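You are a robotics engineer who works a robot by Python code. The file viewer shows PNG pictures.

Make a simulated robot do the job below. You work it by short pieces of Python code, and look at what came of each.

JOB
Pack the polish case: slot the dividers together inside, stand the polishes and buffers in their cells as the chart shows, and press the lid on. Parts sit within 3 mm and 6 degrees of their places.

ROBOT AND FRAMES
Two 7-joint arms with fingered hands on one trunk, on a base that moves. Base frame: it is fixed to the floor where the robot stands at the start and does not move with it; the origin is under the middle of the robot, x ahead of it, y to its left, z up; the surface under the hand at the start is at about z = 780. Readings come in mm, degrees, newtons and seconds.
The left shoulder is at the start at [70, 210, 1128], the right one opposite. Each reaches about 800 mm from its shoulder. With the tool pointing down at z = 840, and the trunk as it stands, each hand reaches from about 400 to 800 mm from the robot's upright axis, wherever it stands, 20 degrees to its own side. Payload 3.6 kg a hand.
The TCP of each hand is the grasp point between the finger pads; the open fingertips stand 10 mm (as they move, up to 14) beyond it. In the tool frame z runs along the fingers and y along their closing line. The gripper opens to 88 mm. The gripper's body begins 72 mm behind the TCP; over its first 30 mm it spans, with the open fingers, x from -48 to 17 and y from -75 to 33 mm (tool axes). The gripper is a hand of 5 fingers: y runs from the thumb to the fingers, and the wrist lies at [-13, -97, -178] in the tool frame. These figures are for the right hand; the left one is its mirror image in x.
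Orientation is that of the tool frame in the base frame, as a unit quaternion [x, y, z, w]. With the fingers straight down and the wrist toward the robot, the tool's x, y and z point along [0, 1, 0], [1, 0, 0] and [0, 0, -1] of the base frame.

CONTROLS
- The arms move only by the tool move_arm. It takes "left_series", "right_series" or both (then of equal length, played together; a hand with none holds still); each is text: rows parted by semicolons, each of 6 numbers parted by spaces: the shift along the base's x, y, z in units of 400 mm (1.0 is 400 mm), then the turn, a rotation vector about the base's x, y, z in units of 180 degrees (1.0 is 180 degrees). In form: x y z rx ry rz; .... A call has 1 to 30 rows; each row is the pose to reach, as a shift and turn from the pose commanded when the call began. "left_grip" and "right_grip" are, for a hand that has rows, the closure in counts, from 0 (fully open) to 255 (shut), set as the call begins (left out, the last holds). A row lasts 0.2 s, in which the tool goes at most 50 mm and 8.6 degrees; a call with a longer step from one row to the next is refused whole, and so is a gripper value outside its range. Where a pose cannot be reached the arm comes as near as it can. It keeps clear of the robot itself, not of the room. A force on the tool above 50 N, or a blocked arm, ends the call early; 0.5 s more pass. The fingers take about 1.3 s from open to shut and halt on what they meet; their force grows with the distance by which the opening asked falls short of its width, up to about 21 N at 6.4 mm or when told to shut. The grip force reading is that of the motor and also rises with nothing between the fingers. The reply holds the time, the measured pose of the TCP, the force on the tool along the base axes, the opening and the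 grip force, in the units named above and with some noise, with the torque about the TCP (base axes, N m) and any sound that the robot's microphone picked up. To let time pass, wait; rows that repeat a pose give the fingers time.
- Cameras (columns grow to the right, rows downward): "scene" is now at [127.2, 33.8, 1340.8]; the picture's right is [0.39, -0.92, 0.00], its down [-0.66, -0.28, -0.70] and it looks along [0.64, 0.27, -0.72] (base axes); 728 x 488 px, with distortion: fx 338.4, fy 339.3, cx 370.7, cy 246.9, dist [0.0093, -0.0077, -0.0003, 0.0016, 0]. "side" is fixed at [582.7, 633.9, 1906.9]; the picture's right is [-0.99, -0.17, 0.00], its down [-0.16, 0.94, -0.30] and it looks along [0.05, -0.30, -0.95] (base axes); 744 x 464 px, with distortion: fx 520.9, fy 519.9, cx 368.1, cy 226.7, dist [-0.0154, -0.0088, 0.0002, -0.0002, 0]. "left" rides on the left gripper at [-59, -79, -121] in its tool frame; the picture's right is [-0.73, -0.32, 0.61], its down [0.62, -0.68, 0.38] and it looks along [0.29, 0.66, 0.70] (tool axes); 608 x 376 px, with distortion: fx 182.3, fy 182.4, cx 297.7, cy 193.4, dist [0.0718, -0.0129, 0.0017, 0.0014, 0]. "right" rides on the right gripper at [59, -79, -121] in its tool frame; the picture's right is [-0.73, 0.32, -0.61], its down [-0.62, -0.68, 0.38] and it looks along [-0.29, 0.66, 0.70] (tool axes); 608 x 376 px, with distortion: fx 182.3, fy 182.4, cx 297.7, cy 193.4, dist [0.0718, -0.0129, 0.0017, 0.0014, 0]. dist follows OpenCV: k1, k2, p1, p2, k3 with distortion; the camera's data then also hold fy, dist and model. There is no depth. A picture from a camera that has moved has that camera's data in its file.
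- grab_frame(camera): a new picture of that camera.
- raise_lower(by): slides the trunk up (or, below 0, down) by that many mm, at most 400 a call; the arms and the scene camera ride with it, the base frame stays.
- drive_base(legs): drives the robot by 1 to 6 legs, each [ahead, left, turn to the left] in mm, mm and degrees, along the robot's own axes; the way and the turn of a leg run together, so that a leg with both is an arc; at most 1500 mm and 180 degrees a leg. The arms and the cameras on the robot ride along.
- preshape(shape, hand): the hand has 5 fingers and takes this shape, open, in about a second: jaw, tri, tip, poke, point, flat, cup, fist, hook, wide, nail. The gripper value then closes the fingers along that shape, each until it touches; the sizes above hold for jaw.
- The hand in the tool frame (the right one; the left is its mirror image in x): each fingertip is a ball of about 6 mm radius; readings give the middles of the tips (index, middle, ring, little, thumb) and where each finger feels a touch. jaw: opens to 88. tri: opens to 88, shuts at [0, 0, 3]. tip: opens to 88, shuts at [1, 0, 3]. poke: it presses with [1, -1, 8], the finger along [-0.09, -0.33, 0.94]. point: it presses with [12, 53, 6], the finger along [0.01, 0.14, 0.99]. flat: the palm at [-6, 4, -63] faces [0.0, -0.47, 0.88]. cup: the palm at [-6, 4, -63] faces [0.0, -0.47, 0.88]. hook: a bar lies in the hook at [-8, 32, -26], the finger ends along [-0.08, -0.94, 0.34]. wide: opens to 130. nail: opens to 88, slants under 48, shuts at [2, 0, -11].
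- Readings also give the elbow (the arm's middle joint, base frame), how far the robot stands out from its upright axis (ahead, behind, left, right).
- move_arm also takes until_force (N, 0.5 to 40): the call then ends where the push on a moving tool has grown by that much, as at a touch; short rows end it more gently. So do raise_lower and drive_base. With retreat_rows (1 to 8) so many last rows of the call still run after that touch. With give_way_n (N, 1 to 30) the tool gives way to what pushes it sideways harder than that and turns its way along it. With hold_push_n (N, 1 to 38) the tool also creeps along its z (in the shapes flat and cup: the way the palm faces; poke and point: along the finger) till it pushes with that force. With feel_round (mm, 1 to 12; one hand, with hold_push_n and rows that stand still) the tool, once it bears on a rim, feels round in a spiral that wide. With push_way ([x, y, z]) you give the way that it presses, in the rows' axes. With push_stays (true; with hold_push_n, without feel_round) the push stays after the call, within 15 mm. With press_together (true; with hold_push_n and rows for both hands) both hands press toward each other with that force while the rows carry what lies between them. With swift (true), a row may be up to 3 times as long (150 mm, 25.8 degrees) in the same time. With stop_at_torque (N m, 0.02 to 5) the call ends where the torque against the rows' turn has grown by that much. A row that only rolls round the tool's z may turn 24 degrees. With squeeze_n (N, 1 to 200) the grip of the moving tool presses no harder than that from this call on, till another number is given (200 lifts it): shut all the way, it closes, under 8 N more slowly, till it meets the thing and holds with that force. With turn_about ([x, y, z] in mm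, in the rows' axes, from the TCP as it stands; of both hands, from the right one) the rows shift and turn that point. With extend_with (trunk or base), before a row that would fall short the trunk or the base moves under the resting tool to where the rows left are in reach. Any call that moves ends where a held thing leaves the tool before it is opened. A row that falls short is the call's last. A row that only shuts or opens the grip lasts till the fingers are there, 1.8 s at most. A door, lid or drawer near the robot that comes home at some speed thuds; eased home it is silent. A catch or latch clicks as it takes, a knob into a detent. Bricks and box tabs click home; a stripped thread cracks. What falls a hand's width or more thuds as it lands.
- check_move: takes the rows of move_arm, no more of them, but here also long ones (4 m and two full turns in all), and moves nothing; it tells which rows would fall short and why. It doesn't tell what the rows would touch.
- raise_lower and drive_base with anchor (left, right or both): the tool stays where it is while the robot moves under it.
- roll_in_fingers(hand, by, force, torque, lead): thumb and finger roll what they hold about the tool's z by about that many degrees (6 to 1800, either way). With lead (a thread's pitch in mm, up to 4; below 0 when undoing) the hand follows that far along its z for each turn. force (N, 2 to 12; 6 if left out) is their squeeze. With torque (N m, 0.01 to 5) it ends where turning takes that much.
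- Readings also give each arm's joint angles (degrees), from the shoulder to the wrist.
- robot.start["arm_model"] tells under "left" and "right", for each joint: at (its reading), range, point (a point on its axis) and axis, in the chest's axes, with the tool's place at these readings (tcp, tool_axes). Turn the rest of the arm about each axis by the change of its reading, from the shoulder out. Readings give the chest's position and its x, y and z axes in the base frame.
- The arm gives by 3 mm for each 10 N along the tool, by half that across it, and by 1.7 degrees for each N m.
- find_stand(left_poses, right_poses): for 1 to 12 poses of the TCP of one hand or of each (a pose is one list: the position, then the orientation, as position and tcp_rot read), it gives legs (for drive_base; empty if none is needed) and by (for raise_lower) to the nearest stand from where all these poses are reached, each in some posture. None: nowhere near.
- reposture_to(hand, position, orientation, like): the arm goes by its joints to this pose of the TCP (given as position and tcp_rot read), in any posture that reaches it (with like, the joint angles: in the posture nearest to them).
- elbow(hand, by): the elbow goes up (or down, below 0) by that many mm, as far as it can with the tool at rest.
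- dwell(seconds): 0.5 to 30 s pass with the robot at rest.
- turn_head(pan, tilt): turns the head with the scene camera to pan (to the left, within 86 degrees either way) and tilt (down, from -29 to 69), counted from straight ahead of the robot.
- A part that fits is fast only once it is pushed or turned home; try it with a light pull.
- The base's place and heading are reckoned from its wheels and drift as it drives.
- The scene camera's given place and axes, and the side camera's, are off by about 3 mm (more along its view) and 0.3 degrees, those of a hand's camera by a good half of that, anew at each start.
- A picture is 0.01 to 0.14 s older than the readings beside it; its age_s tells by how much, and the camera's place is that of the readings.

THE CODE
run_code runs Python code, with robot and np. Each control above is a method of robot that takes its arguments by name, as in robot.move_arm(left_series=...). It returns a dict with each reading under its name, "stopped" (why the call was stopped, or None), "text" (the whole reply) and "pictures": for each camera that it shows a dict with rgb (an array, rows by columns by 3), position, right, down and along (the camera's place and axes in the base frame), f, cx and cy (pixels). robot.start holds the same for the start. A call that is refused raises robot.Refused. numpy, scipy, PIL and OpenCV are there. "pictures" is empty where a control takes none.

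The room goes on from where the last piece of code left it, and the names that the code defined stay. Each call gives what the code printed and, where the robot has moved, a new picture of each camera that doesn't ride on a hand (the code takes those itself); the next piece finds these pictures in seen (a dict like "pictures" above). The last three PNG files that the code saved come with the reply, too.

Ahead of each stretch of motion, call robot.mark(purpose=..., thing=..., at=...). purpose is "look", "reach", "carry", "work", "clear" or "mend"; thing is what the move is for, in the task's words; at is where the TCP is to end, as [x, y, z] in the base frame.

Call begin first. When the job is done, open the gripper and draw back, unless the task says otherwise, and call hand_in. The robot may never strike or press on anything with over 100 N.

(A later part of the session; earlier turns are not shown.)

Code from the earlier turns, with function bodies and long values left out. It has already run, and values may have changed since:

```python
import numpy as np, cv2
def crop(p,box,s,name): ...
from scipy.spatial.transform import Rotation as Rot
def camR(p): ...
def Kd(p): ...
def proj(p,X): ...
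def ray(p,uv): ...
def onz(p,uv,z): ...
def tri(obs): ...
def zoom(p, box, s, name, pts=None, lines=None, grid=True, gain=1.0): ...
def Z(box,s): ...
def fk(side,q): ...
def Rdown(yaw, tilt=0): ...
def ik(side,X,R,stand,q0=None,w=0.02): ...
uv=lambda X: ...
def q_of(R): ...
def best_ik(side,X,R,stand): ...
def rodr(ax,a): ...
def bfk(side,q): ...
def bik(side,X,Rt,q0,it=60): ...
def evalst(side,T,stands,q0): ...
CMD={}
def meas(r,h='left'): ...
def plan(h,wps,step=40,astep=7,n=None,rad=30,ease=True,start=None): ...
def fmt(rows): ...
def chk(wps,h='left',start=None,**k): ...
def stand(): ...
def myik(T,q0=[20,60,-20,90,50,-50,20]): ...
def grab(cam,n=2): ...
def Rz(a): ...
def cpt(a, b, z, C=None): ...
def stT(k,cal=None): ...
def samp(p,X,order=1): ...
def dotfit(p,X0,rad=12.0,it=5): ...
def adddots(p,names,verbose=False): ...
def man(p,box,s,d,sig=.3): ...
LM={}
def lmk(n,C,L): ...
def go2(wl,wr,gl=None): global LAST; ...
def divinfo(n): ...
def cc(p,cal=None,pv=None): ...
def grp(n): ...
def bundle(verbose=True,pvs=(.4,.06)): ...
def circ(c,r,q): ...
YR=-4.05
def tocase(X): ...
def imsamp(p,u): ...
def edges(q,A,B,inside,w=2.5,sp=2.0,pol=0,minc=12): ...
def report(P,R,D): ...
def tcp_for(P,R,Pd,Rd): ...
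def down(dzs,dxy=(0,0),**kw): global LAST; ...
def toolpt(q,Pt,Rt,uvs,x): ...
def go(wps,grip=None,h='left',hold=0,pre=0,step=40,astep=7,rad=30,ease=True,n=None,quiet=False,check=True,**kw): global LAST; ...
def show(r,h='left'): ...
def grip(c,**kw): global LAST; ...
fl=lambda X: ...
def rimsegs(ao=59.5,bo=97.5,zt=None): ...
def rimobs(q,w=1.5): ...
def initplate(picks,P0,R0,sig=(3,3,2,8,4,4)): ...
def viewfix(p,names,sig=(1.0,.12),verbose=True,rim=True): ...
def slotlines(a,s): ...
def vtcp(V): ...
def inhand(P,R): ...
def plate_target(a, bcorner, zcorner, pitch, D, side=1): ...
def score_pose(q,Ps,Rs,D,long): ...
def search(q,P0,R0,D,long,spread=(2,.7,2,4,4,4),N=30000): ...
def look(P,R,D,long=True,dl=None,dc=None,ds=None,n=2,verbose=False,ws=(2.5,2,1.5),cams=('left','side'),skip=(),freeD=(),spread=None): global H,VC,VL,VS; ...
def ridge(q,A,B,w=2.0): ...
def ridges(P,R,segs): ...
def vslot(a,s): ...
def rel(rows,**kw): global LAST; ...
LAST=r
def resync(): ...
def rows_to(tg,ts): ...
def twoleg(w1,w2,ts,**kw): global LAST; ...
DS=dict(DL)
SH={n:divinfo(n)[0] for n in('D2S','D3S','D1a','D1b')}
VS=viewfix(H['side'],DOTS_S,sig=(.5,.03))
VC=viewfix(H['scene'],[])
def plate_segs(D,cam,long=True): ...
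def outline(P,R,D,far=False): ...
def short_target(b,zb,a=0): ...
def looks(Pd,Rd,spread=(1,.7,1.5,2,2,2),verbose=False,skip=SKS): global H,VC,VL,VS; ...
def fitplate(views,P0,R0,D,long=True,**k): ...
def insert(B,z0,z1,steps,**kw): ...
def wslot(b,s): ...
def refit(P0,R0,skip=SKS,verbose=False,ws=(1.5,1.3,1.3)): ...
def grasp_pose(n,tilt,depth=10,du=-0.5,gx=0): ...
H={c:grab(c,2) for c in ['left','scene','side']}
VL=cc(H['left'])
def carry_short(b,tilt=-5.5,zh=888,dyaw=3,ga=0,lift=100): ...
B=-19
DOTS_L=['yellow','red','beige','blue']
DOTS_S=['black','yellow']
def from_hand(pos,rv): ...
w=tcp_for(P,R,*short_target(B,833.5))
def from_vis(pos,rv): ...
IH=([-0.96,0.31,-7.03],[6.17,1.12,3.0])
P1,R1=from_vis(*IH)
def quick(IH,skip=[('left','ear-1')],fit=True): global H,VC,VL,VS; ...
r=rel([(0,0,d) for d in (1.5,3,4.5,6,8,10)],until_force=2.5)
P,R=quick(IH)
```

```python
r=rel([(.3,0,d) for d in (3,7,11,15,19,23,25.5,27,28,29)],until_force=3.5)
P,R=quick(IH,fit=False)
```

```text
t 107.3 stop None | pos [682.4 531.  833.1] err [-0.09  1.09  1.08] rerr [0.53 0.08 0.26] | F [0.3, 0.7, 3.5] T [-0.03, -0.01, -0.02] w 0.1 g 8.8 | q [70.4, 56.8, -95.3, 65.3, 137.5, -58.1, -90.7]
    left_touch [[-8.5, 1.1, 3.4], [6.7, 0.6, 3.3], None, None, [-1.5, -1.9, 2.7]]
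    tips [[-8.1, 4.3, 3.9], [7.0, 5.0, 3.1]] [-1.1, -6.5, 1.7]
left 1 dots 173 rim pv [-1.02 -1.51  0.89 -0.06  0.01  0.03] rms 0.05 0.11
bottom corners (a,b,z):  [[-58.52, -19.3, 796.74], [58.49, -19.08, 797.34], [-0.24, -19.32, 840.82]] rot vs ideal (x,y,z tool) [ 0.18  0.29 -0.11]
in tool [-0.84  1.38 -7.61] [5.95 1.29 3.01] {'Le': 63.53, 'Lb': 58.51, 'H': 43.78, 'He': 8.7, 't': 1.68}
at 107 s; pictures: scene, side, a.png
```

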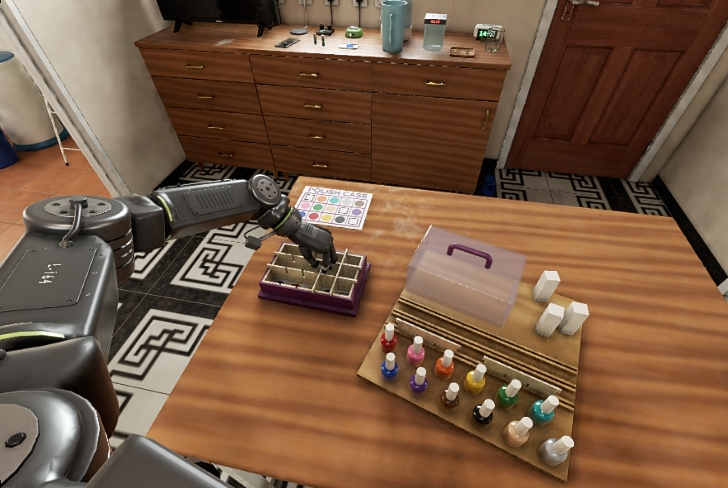

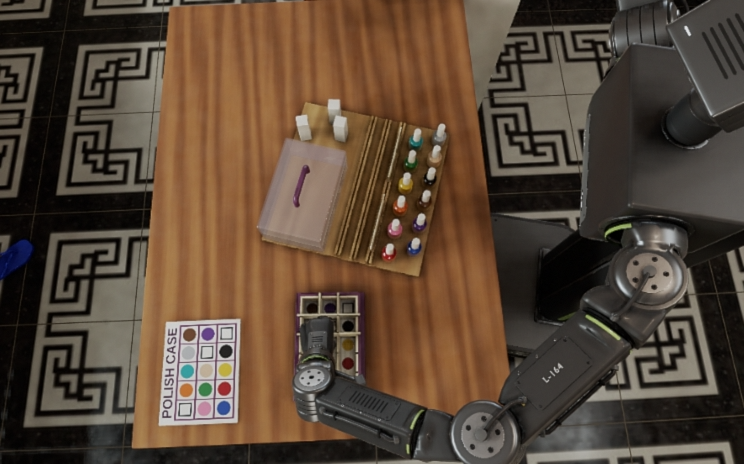

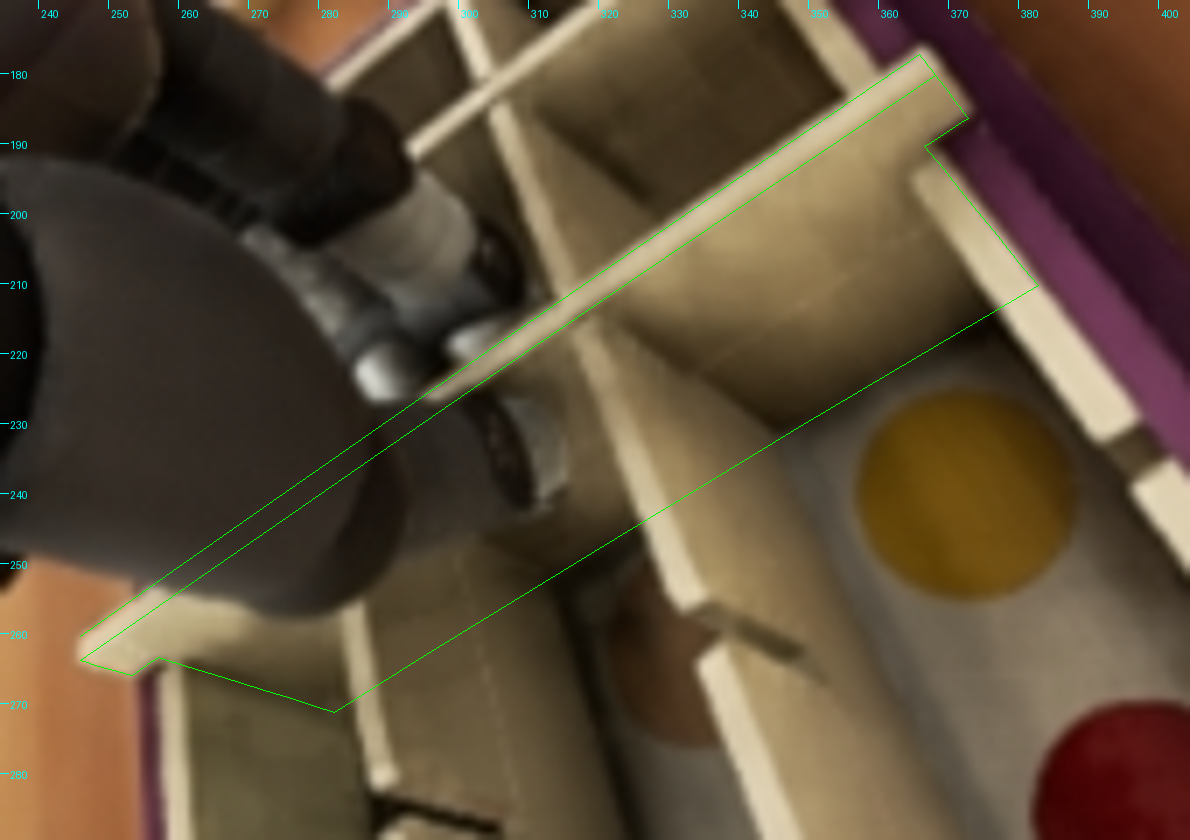

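```python
def capclear(G,Rg,open_=4):
    out=[]
    for n in ['red','pink','orange','yellow','green','teal']:
        c=LM[n]; best=99
        for X,rad in [((-3,-14-open_*1.5,-20),10),((-5,-22-open_,-40),12.8),((-8,-25-open_*.6,-55),14)]:
            q=G+Rg@np.array(X,float); d=np.hypot(max(np.linalg.norm(q[:2]-c[:2])-7.5,0),max(q[2]-c[2],0))-rad; best=min(best,d)
        out.append((n,round(best,1)))
    return out
GX=-12
G,_=grasp_pose('D1b',-5,depth=8,gx=GX); Rg=Rdown(YR+3,-5)
print(G,capclear(G,Rg))
p0,R0=CMD['left']
wp=[(p0+[0,0,90],R0,35),(G+[0,0,105],Rg,45),(G+[0,0,22],Rg)]
chk(wp+[(G,Rg)])
G2,_=grasp_pose('D1a',-5,depth=8,gx=-17); print(G2,capclear(G2,Rg))
```

```text
[610.43  94.12 830.57] [('red', 99), ('pink', 99), ('orange', 99), ('yellow', np.float64(64.2)), ('green', np.float64(10.5)), ('teal', np.float64(8.6))]
18 every row is in reach
left fingertips at the last pose, as now bent (base frame): [[614.0, 87.0, 826.0], [615.0, 102.0, 827.0], [602.0, 118.0, 884.0], [602.0, 127.0, 888.0], [604.0, 94.0, 827.0]]
[621.94 258.67 830.5 ] [('red', np.float64(63.5)), ('pink', np.float64(9.8)), ('orange', np.float64(8.6)), ('yellow', np.float64(58.8)), ('green', 99), ('teal', 99)]
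at 107 s; pictures: scene, side
```

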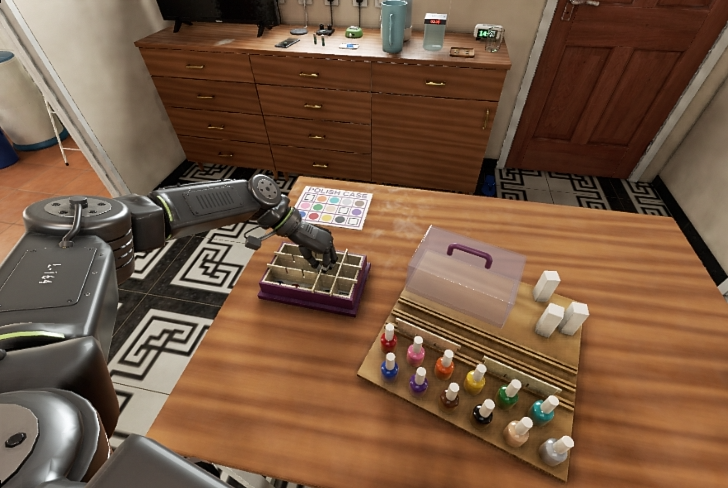

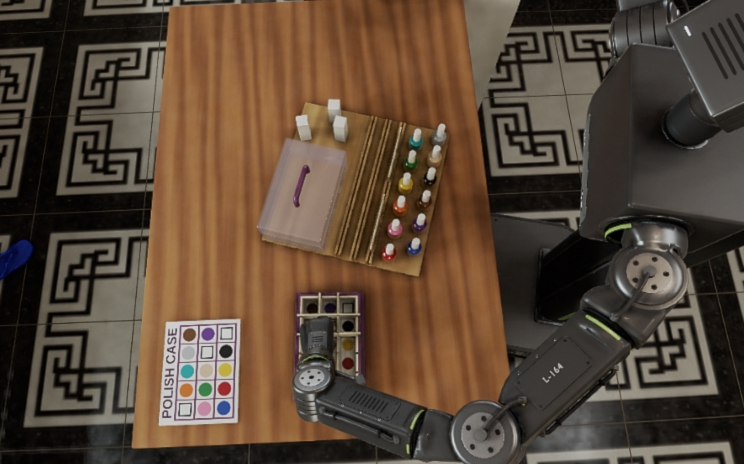

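```python
robot.mark(purpose='clear',thing='short divider',at=fl(p0))
grip(214)
robot.mark(purpose='reach',thing='short divider',at=fl(G))
r=go(wp,hold=1,astep=7.5)
H={c:grab(c,2) for c in ['left','scene','side']}
VL=cc(H['left'])
Ps=SH['D1b']; Rs=Rdown(YR)
zoom(VL,(200,130,470,376),4.4,'a.png',lines=outline(Ps,Rs,DS),pts=[LM[n] for n in ['green','teal','yellow']])
u=proj(cc(H['scene']),Ps)[0].round().astype(int); zoom(cc(H['scene']),(u[0]-70,u[1]-70,u[0]+70,u[1]+60),7,'b.png',lines=outline(Ps,Rs,DS))
print(r['left_fingertips'])
```

```text
t 109.1 stop None | pos [682.9 531.6 832.8] err [0.41 1.69 0.78] rerr [0.53 0.08 0.26] | F [0.04, 0.13, 0.85] T [-0.01, 0.01, 0.02] w 12.5 g 0.0 | q [70.3, 56.7, -95.3, 65.2, 137.5, -58.1, -90.8]
    tips [[-7.3, 13.2, 3.9], [7.0, 13.4, 3.7], [21.0, -5.9, -47.4], [31.4, -6.7, -53.9], [-0.2, -14.1, 3.2]]
t 114.1 stop None | pos [609.2  95.5 851.5] err [-1.23  1.38 -1.07] rerr [-0.28  0.14 -0.02] | F [-1.2, 0.6, 0.0] T [-0.02, -0.01, -0.02] w 12.5 g 0.2 | q [81.1, -2.0, -112.7, 95.4, 36.5, -80.8, 112.1]
[[-7.3, 13.2, 3.9], [7.0, 13.4, 3.7], [21.0, -5.9, -47.4], [29.9, -7.4, -52.3], [-0.2, -14.1, 3.2]]
at 114 s; pictures: scene, side, a.png, b.png
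```

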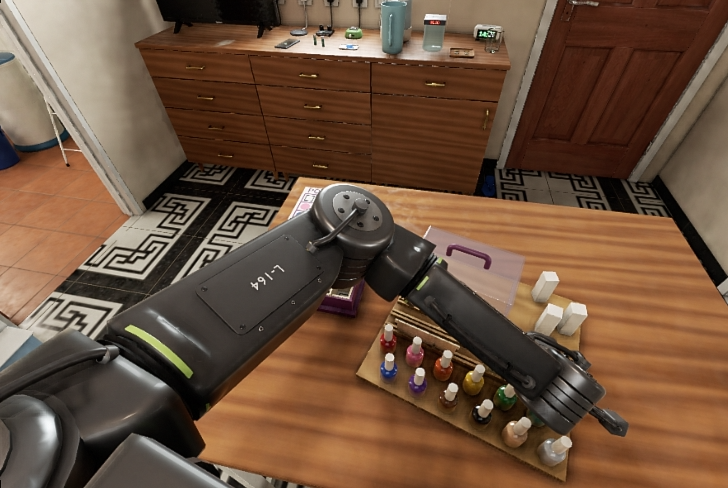

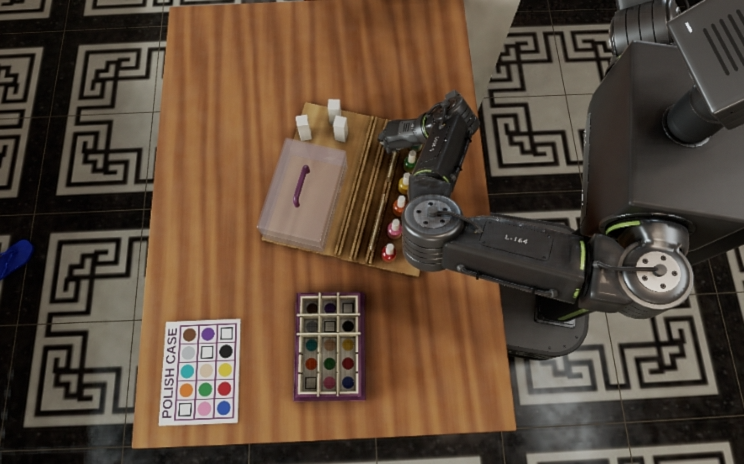

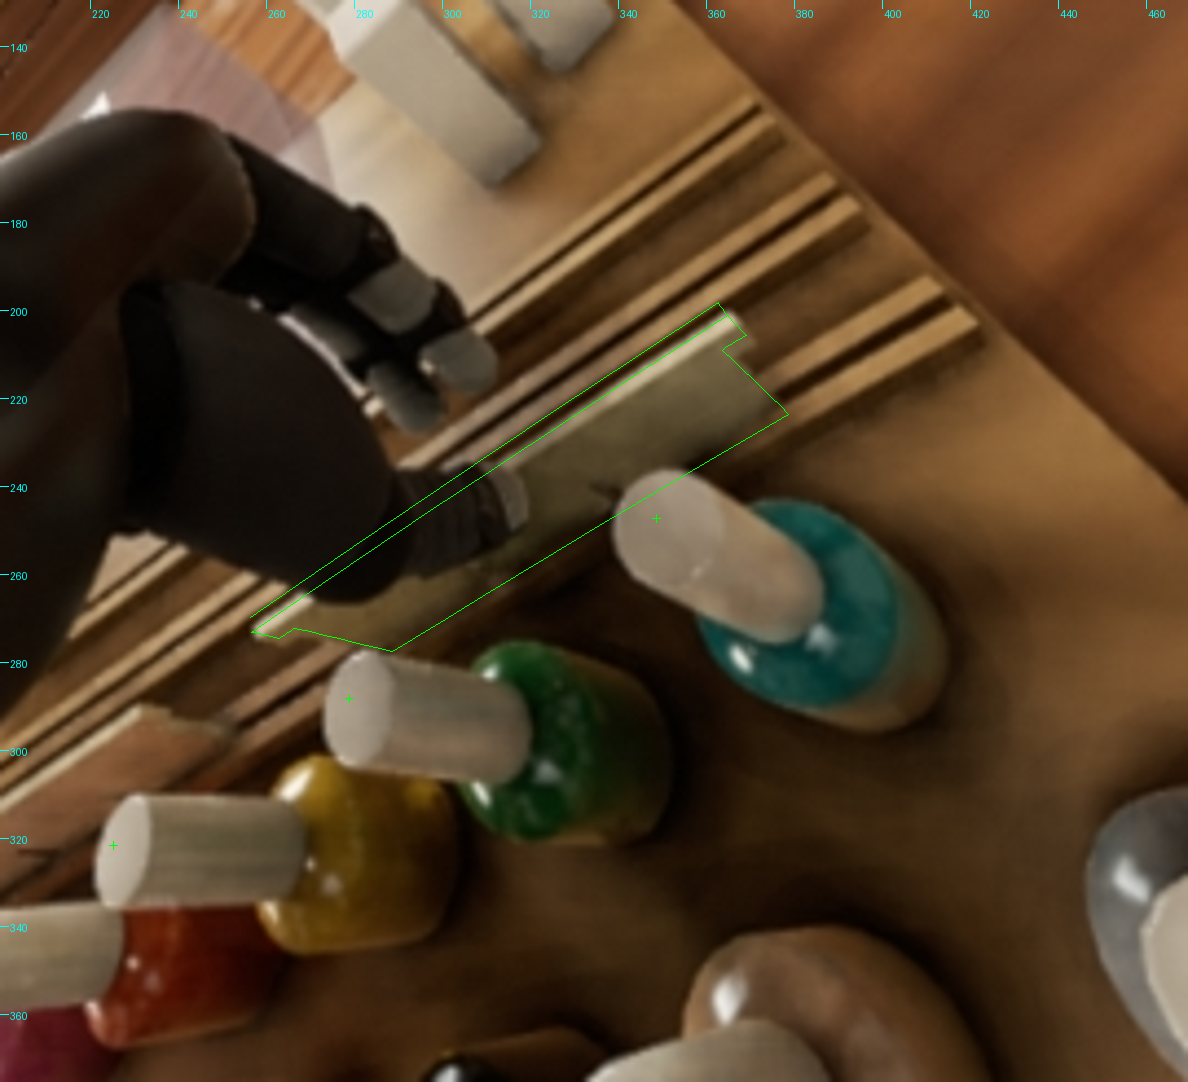

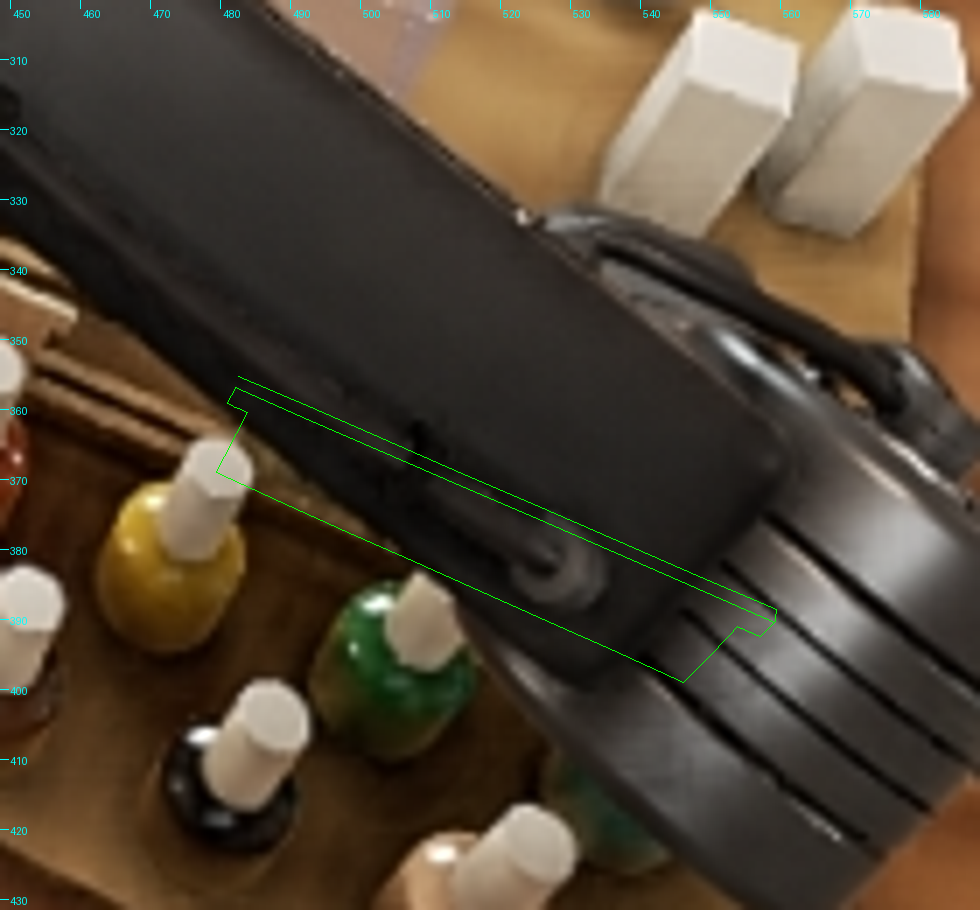

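```python
HB1=H
G=G+[-.5,0,0]
r=go([(G,Rg)],n=4)
HB2=grab('left',2)
r=grip(255,squeeze_n=9)
HG=grab('left',2); zoom(cc(HG),(200,130,470,376),4.4,'a.png',lines=outline(Ps,Rs,DS),pts=[LM[n] for n in ['green','teal','yellow']])
```

```text
t 115.2 stop None | pos [608.8  95.  830.6] err [-1.13  0.88  0.03] rerr [-0.28  0.3  -0.02] | F [0.4, 0.0, 1.1] T [0.02, -0.02, 0.0] w 12.5 g 0.0 | q [77.2, -1.8, -112.3, 93.3, 33.1, -80.6, 111.0]
t 116.6 stop None | pos [608.9  95.  830.6] err [-1.03  0.88  0.03] rerr [-0.28  0.14 -0.02] | F [-0.17, 0.2, -0.09] T [-0.03, -0.04, 0.02] w 0.0 g 9.4 | q [77.2, -1.8, -112.3, 93.3, 33.1, -80.7, 111.0]
    left_touch [[-8.1, -0.1, 3.9], [7.6, 0.7, 3.1], None, None, [0.2, -1.7, 2.8]]
    tips [[-8.2, 4.7, 3.8], [7.1, 4.1, 3.1], [21.4, -6.2, -49.6], [30.4, -6.0, -54.4], [-0.4, -6.4, 2.5]]
at 117 s; pictures: scene, side, a.png
```

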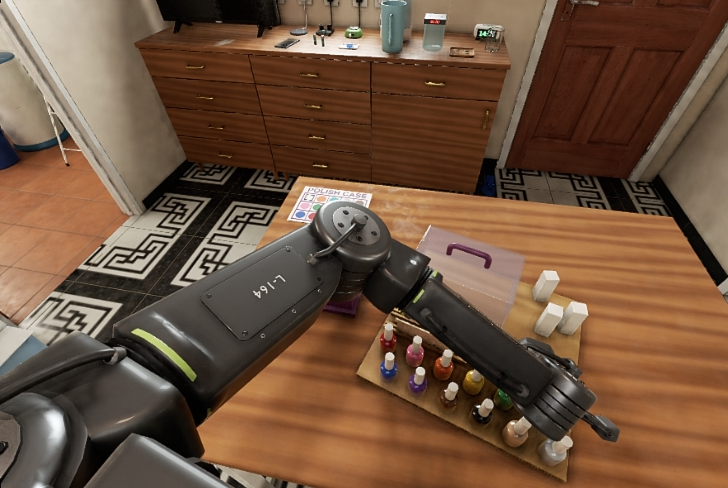

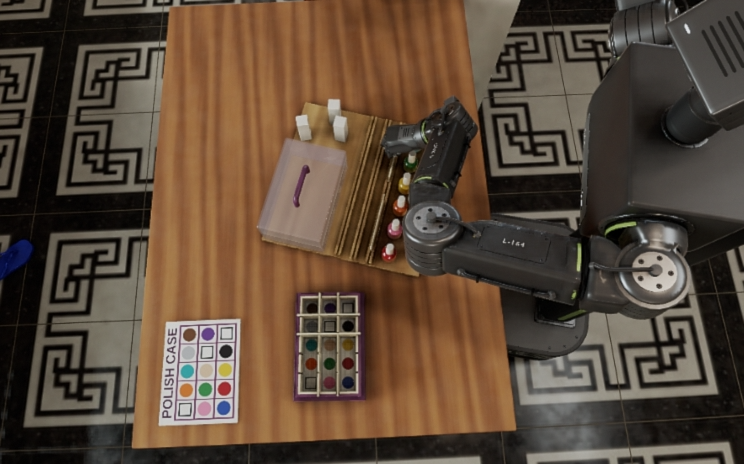

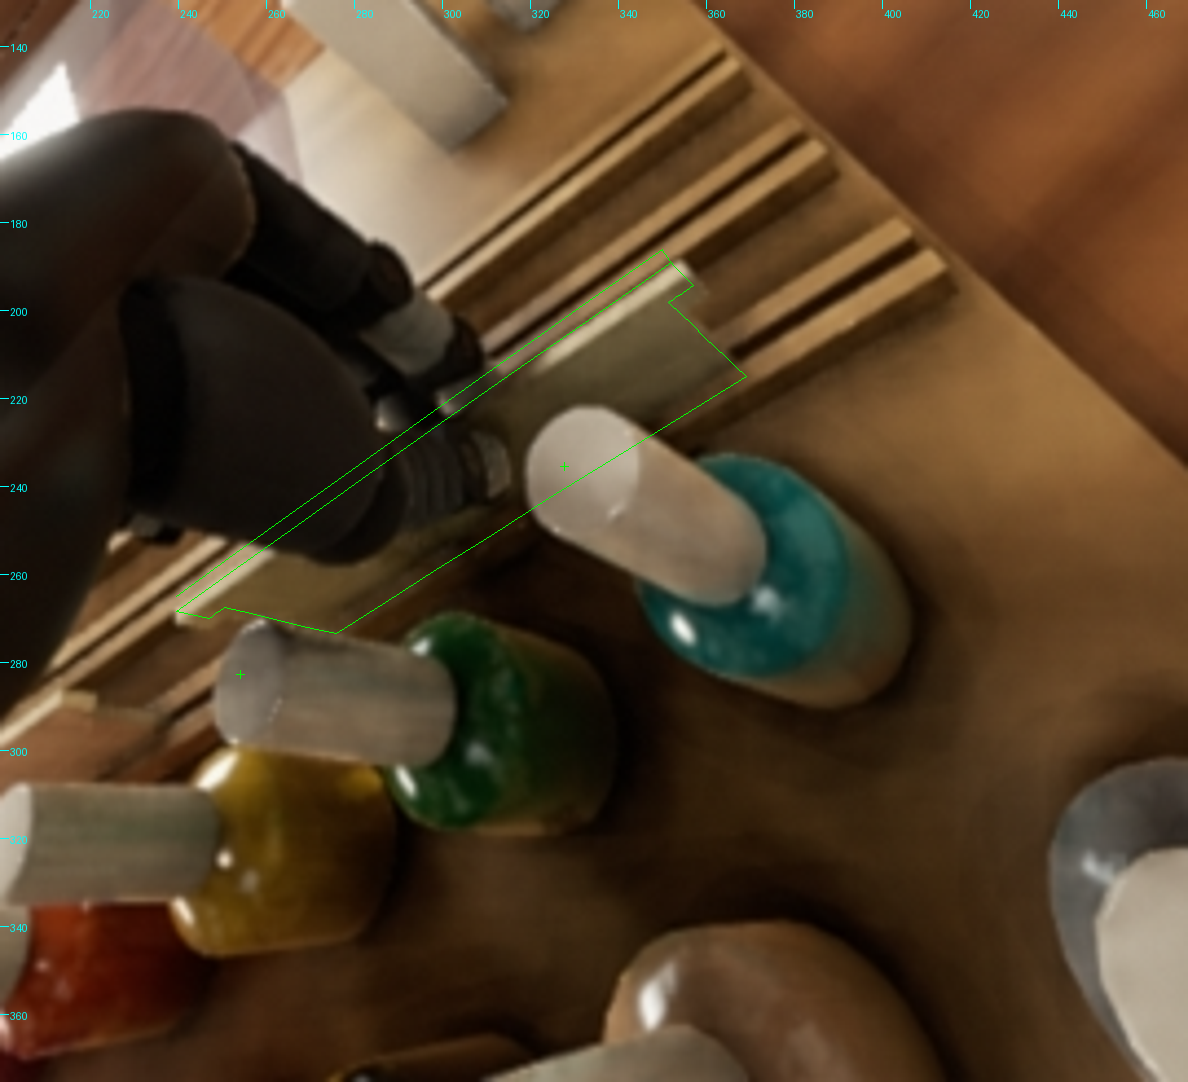

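```python
B=19
DOTS_L=['red','blue','green','pink']; DOTS_S=['black','yellow']
T=carry_short(B,ga=-12.5,dyaw=3,tilt=-6,lift=105)
P,R=looks(*from_hand([12,-.2,-4.5],[6,0,3]),spread=(1.5,.7,2,2,2,2),skip=[('left','ear-1')])
```

```text
t 121.2 stop None | pos [663.6 567.6 888. ] err [0.67 1.86 0.  ] rerr [0.18 0.39 0.2 ] | F [0.08, 0.01, 0.0] T [0.04, 0.01, 0.01] w 0.0 g 9.2 | q [83.0, 65.0, -105.8, 72.4, 141.0, -60.4, -90.7]
    left_touch [[-6.7, -1.3, 2.7], [7.9, 1.0, 3.1], None, None, [-1.0, -2.9, 3.0]]
[[-7.5, 3.1, 4.2], [7.1, 4.1, 3.1], [21.2, -3.4, -55.2], [30.6, -4.0, -58.9], [-0.4, -6.4, 2.5]]
left 2 dots 156 rim pv [-1.66 -0.17 -0.1  -0.12  0.03  0.05] rms 0.05 0.17
scene 0 dots 61 rim pv [-0.04 -0.13  0.2   0.03  0.01 -0.03] rms None 0.14
side 0 dots 87 rim pv [ 0.01 -0.05  0.03 -0.   -0.    0.  ] rms None 0.14
search [-2.74 -1.06  3.17 -0.13 -3.8   0.84] 11.13
bottom corners (a,b,z):  [[-62.22, 21.17, 848.3], [54.23, 17.85, 837.37], [0.12, 20.47, 886.41]] rot vs ideal (x,y,z tool) [-1.33 -5.37  1.57]
in tool [11.61  0.73  1.6 ] [ 4.56 -5.31  4.51] {'Le': 63.53, 'Lb': 58.51, 'H': 43.78, 'He': 8.7, 't': 1.68}
vision tcp-cmd [ 0.96  0.6  -0.71] [0.18 0.29 0.14] | plate in hand [11.61 -0.5   0.78] [ 4.58 -5.4   4.44]
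at 121 s; pictures: scene, side, a.png, b.png
```

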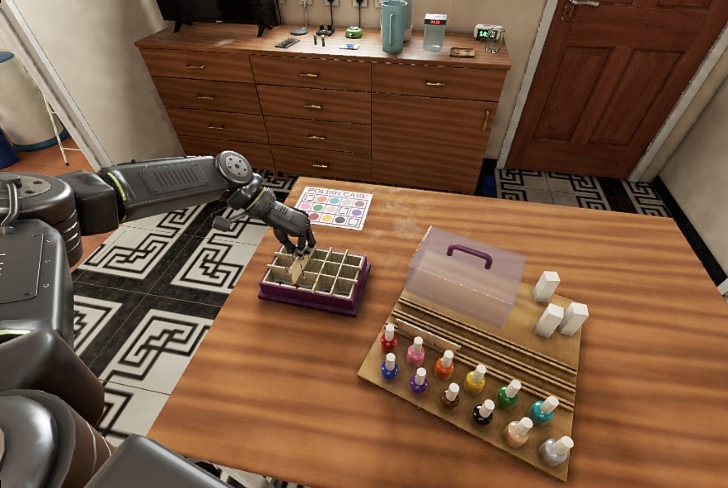

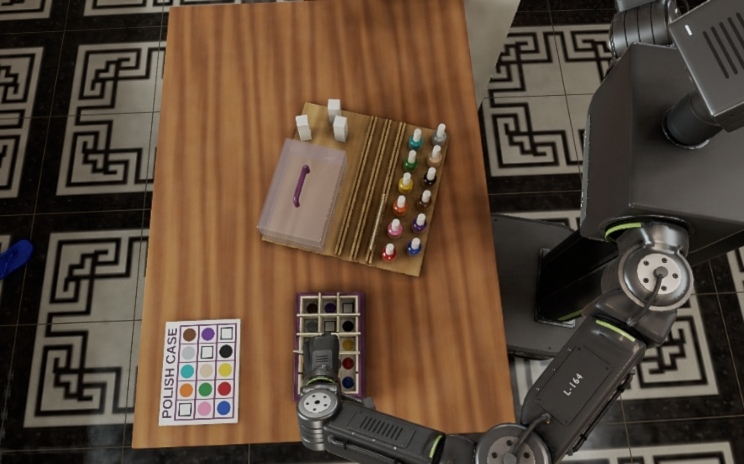

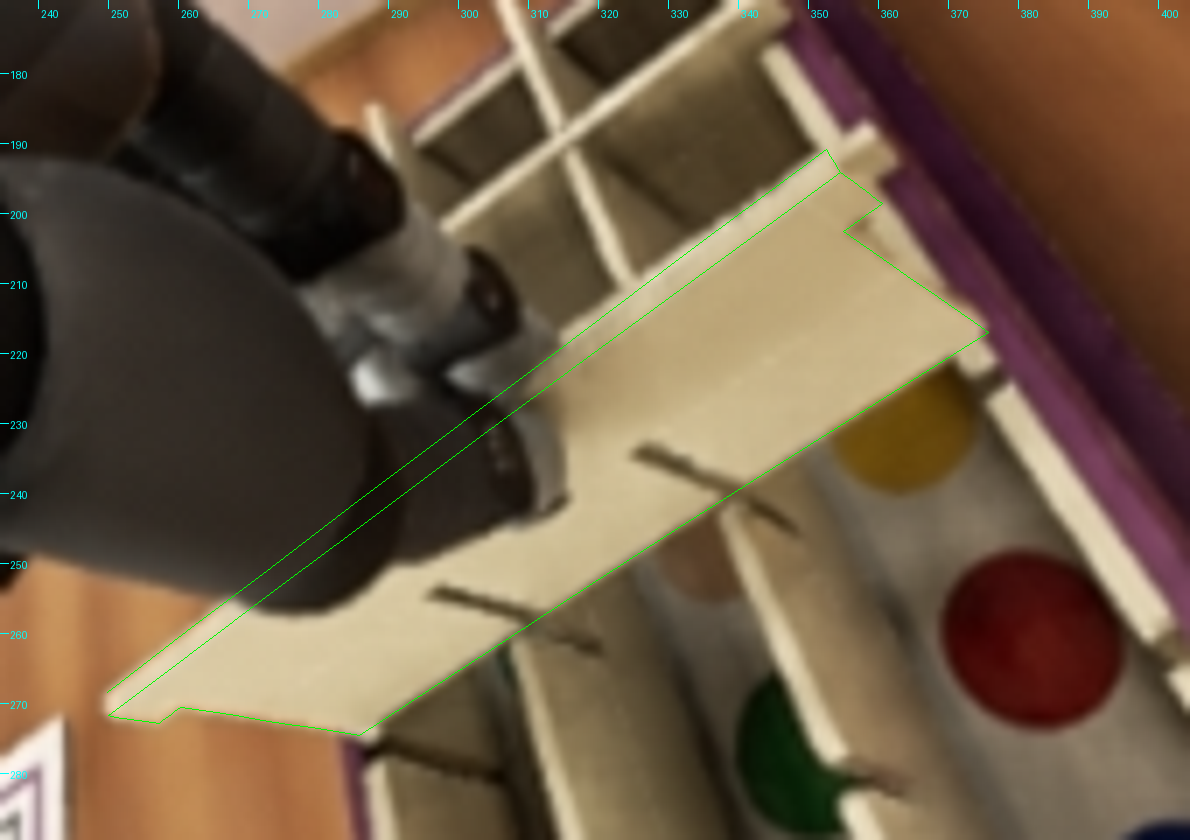

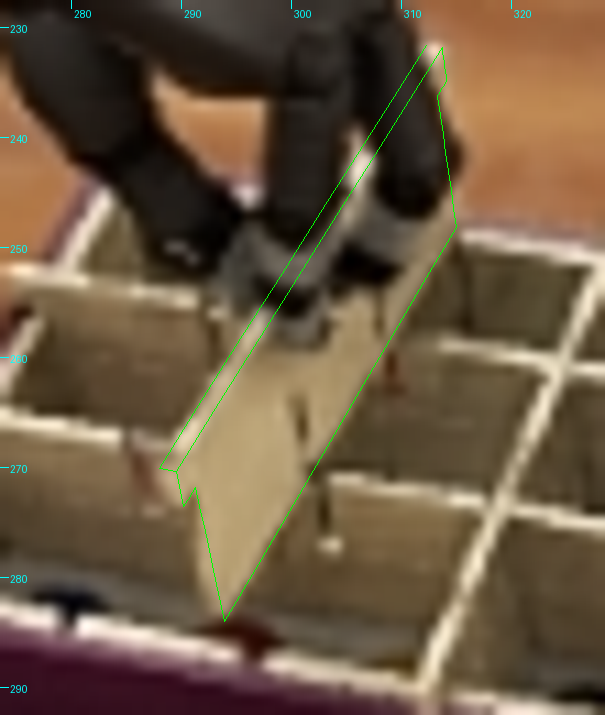

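```python
IH=([11.61,-0.5,0.78],[4.58,-5.4,4.44])
off=np.array([-.25,-.3,.4])  # the hand's usual standing error, less the present one
w1=tcp_for(P+off,R,*short_target(B,844.5)); w2=tcp_for(P+off,R,*short_target(B,834))
r=go([(w1[0],w1[1],1.5),w2],hold=1,astep=2.5,step=5); print(r['left_fingertips'])
P,R=quick(IH)
```

```text
t 122.8 stop None | pos [663.6 565.1 877.3] err [ 0.22  0.87 -0.48] rerr [ 0.08  0.56 -0.13] | F [0.6, -0.2, -0.1] T [0.03, 0.01, -0.03] w 0.0 g 8.9 | q [82.0, 67.8, -105.5, 78.5, 137.9, -52.3, -90.8]
    left_touch [[-6.3, -1.0, 2.5], [8.2, 1.4, 2.1], None, None, [-0.4, -2.3, 2.5]]
[[-7.0, 1.4, 3.1], [7.1, 4.1, 3.1], [21.2, -3.4, -55.2], [30.6, -4.0, -58.9], [-0.4, -6.4, 2.5]]
left 1 dots 165 rim pv [-1.   -0.88  0.91 -0.05 -0.   -0.  ] rms 0.01 0.1
bottom corners (a,b,z):  [[-57.76, 17.05, 831.67], [59.16, 18.71, 836.02], [-0.96, 19.79, 877.55]] rot vs ideal (x,y,z tool) [-2.52  2.15 -0.77]
in tool [11.07 -0.76  0.64] [ 2.04 -3.02  3.36] {'Le': 63.53, 'Lb': 58.51, 'H': 43.78, 'He': 8.7, 't': 1.68}
vision tcp-cmd [ 0.47 -0.53 -0.1 ] [0.16 0.45 0.  ] | plate in hand [11.16 -2.19  0.94] [ 1.99 -3.15  3.48]
at 123 s; pictures: scene, side, a.png, b.png
```

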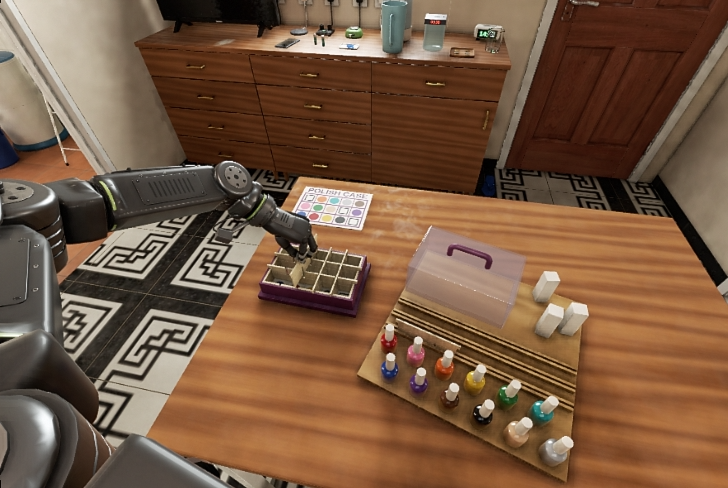

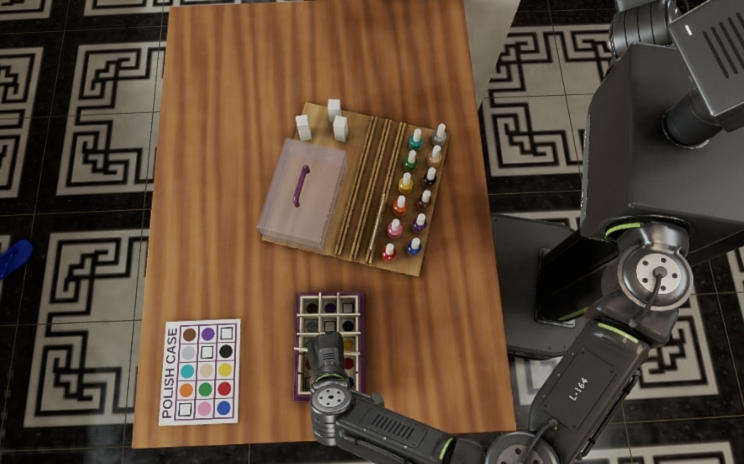

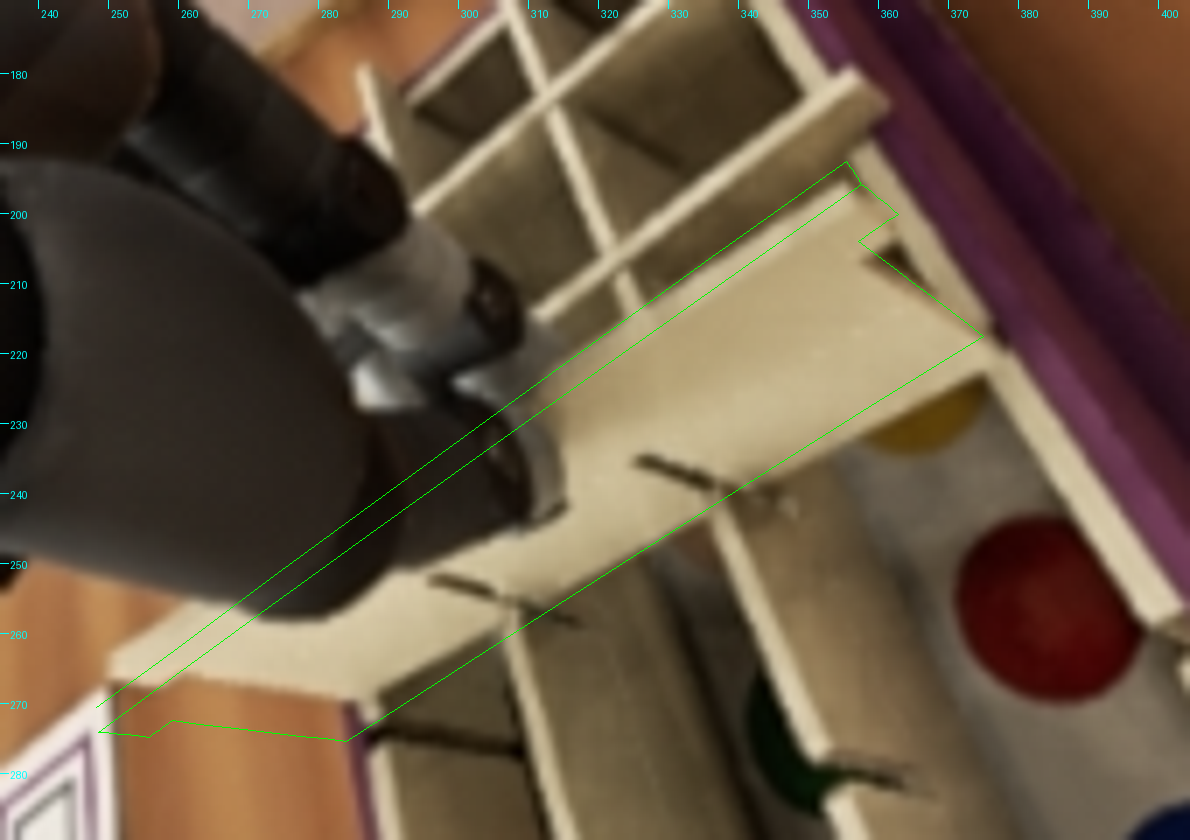

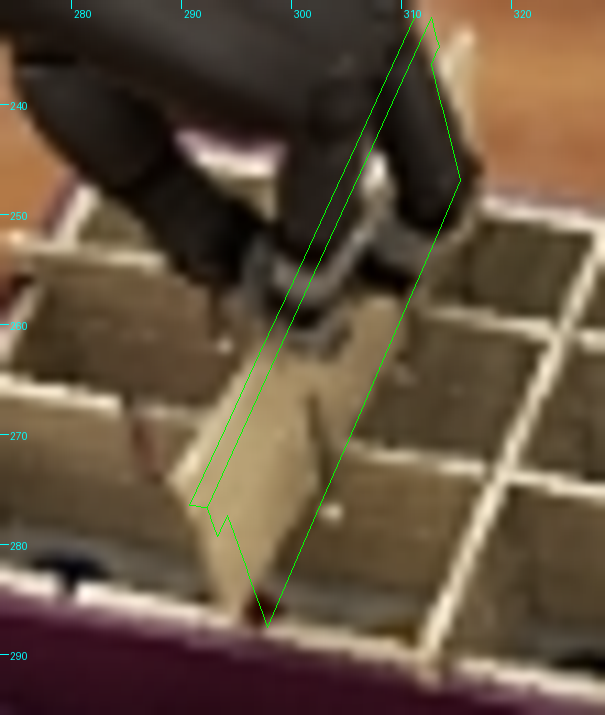

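```python
P1,R1=from_vis([11.6,-.5,.8],[4.6,-5.4,9])
P1,R1=search(VL,P1,R1,DS,False,(1.5,1,1.5,3,2,2.5))
P,R,D=fitplate([VL,VS,VC],P1,R1,DS,False,ws=(2,1.5),verbose=False,skip=[('left','ear-1')])
P,R=refit(P,R,skip=[('left','ear-1')],ws=(1.2,1.0))
print(LAST['left_fingertips'],LAST['left_touch'])
```

```text
search [-0.55  1.12  0.71  0.41  0.94  0.04] 12.08
bottom corners (a,b,z):  [[-59.25, 22.54, 834.63], [57.36, 12.92, 833.59], [-0.54, 17.91, 877.89]] rot vs ideal (x,y,z tool) [-0.25 -0.52  4.72]
in tool [11.37  1.17  0.49] [ 4.16 -5.83  8.83] {'Le': 63.53, 'Lb': 58.51, 'H': 43.78, 'He': 8.7, 't': 1.68}
vision tcp-cmd [ 0.47 -0.53 -0.1 ] [0.16 0.45 0.  ] | plate in hand [11.45 -0.25  0.79] [ 4.1  -5.95  8.96]
[[-7.0, 1.4, 3.1], [7.1, 4.1, 3.1], [21.2, -3.4, -55.2], [30.6, -4.0, -58.9], [-0.4, -6.4, 2.5]] [[-6.3, -1.0, 2.5], [8.2, 1.4, 2.1], None, None, [-0.4, -2.3, 2.5]]
at 123 s; pictures: a.png, b.png
```

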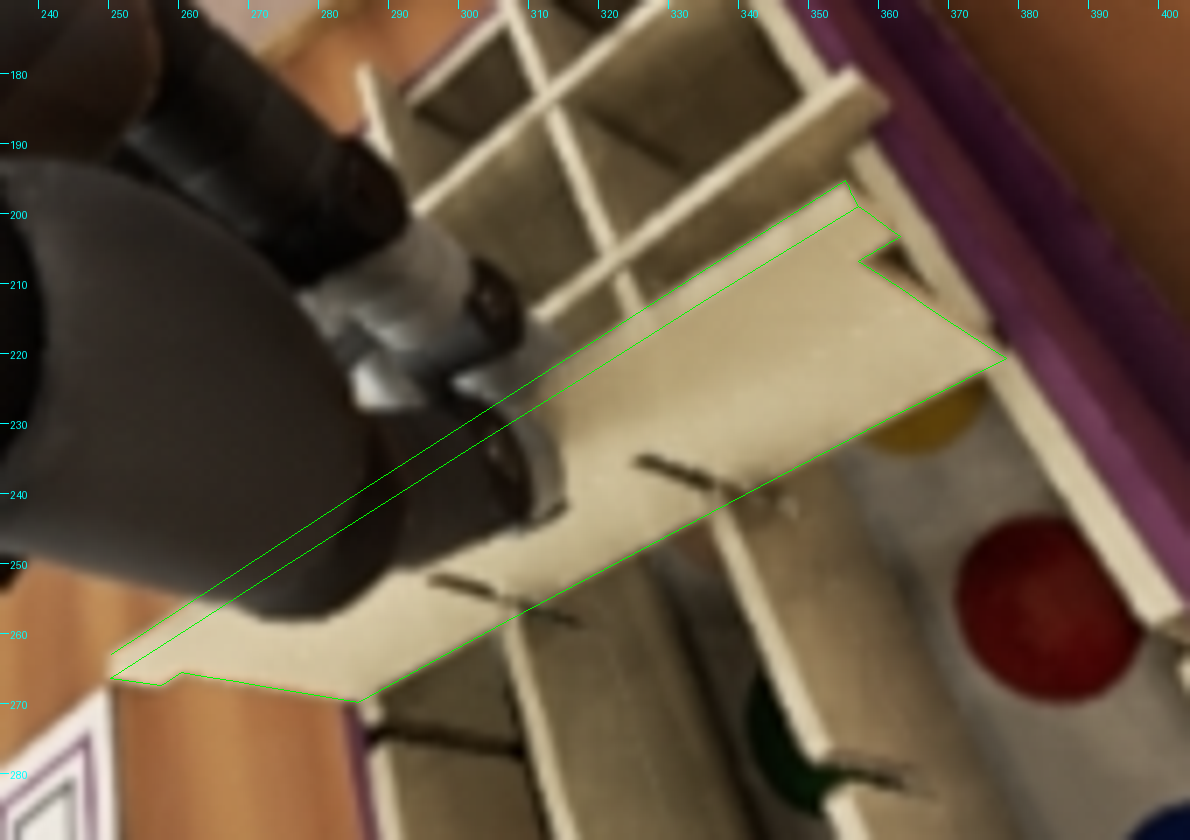

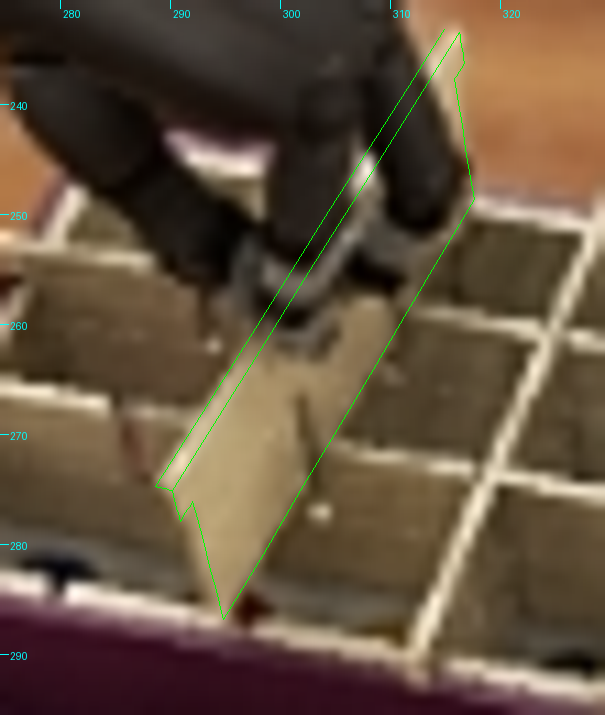

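```python
IH=([11.45,-0.25,0.79],[4.1,-5.95,8.96])
w=tcp_for(P+[.1,.4,0],R,*short_target(B,833.3))
r=go([w],n=3,hold=1); print(r['left_fingertips'])
P,R=quick(IH)
```

```text
t 123.9 stop None | pos [663.5 565.8 876.4] err [-0.4   1.75 -0.46] rerr [ 0.1   0.56 -0.05] | F [-0.1, 0.3, 0.5] T [0.0, 0.02, 0.03] w 0.0 g 9.1 | q [82.1, 69.5, -106.0, 81.7, 135.9, -47.3, -86.0]
    left_touch [[-5.6, -0.4, 3.1], [8.1, 1.4, 2.9], None, None, [0.0, -3.4, 2.8]]
[[-7.0, 1.4, 3.1], [7.1, 4.1, 3.1], [21.2, -3.4, -55.2], [30.6, -4.0, -58.9], [-0.4, -6.4, 2.5]]
left 0 dots 169 rim pv [-0.88 -1.14  0.6  -0.04  0.01 -0.02] rms None 0.13
bottom corners (a,b,z):  [[-58.84, 18.53, 832.92], [58.17, 18.68, 832.74], [-0.27, 18.64, 876.61]] rot vs ideal (x,y,z tool) [-0.05 -0.09 -0.07]
in tool [11.43  2.08  1.06] [ 4.06 -5.94  8.83] {'Le': 63.53, 'Lb': 58.51, 'H': 43.78, 'He': 8.7, 't': 1.68}
vision tcp-cmd [ 0.38 -0.43 -0.46] [0.08 0.33 0.04] | plate in hand [11.42 -0.21  0.92] [ 4.13 -6.16  8.92]
at 124 s; pictures: scene, side, a.png, b.png
```

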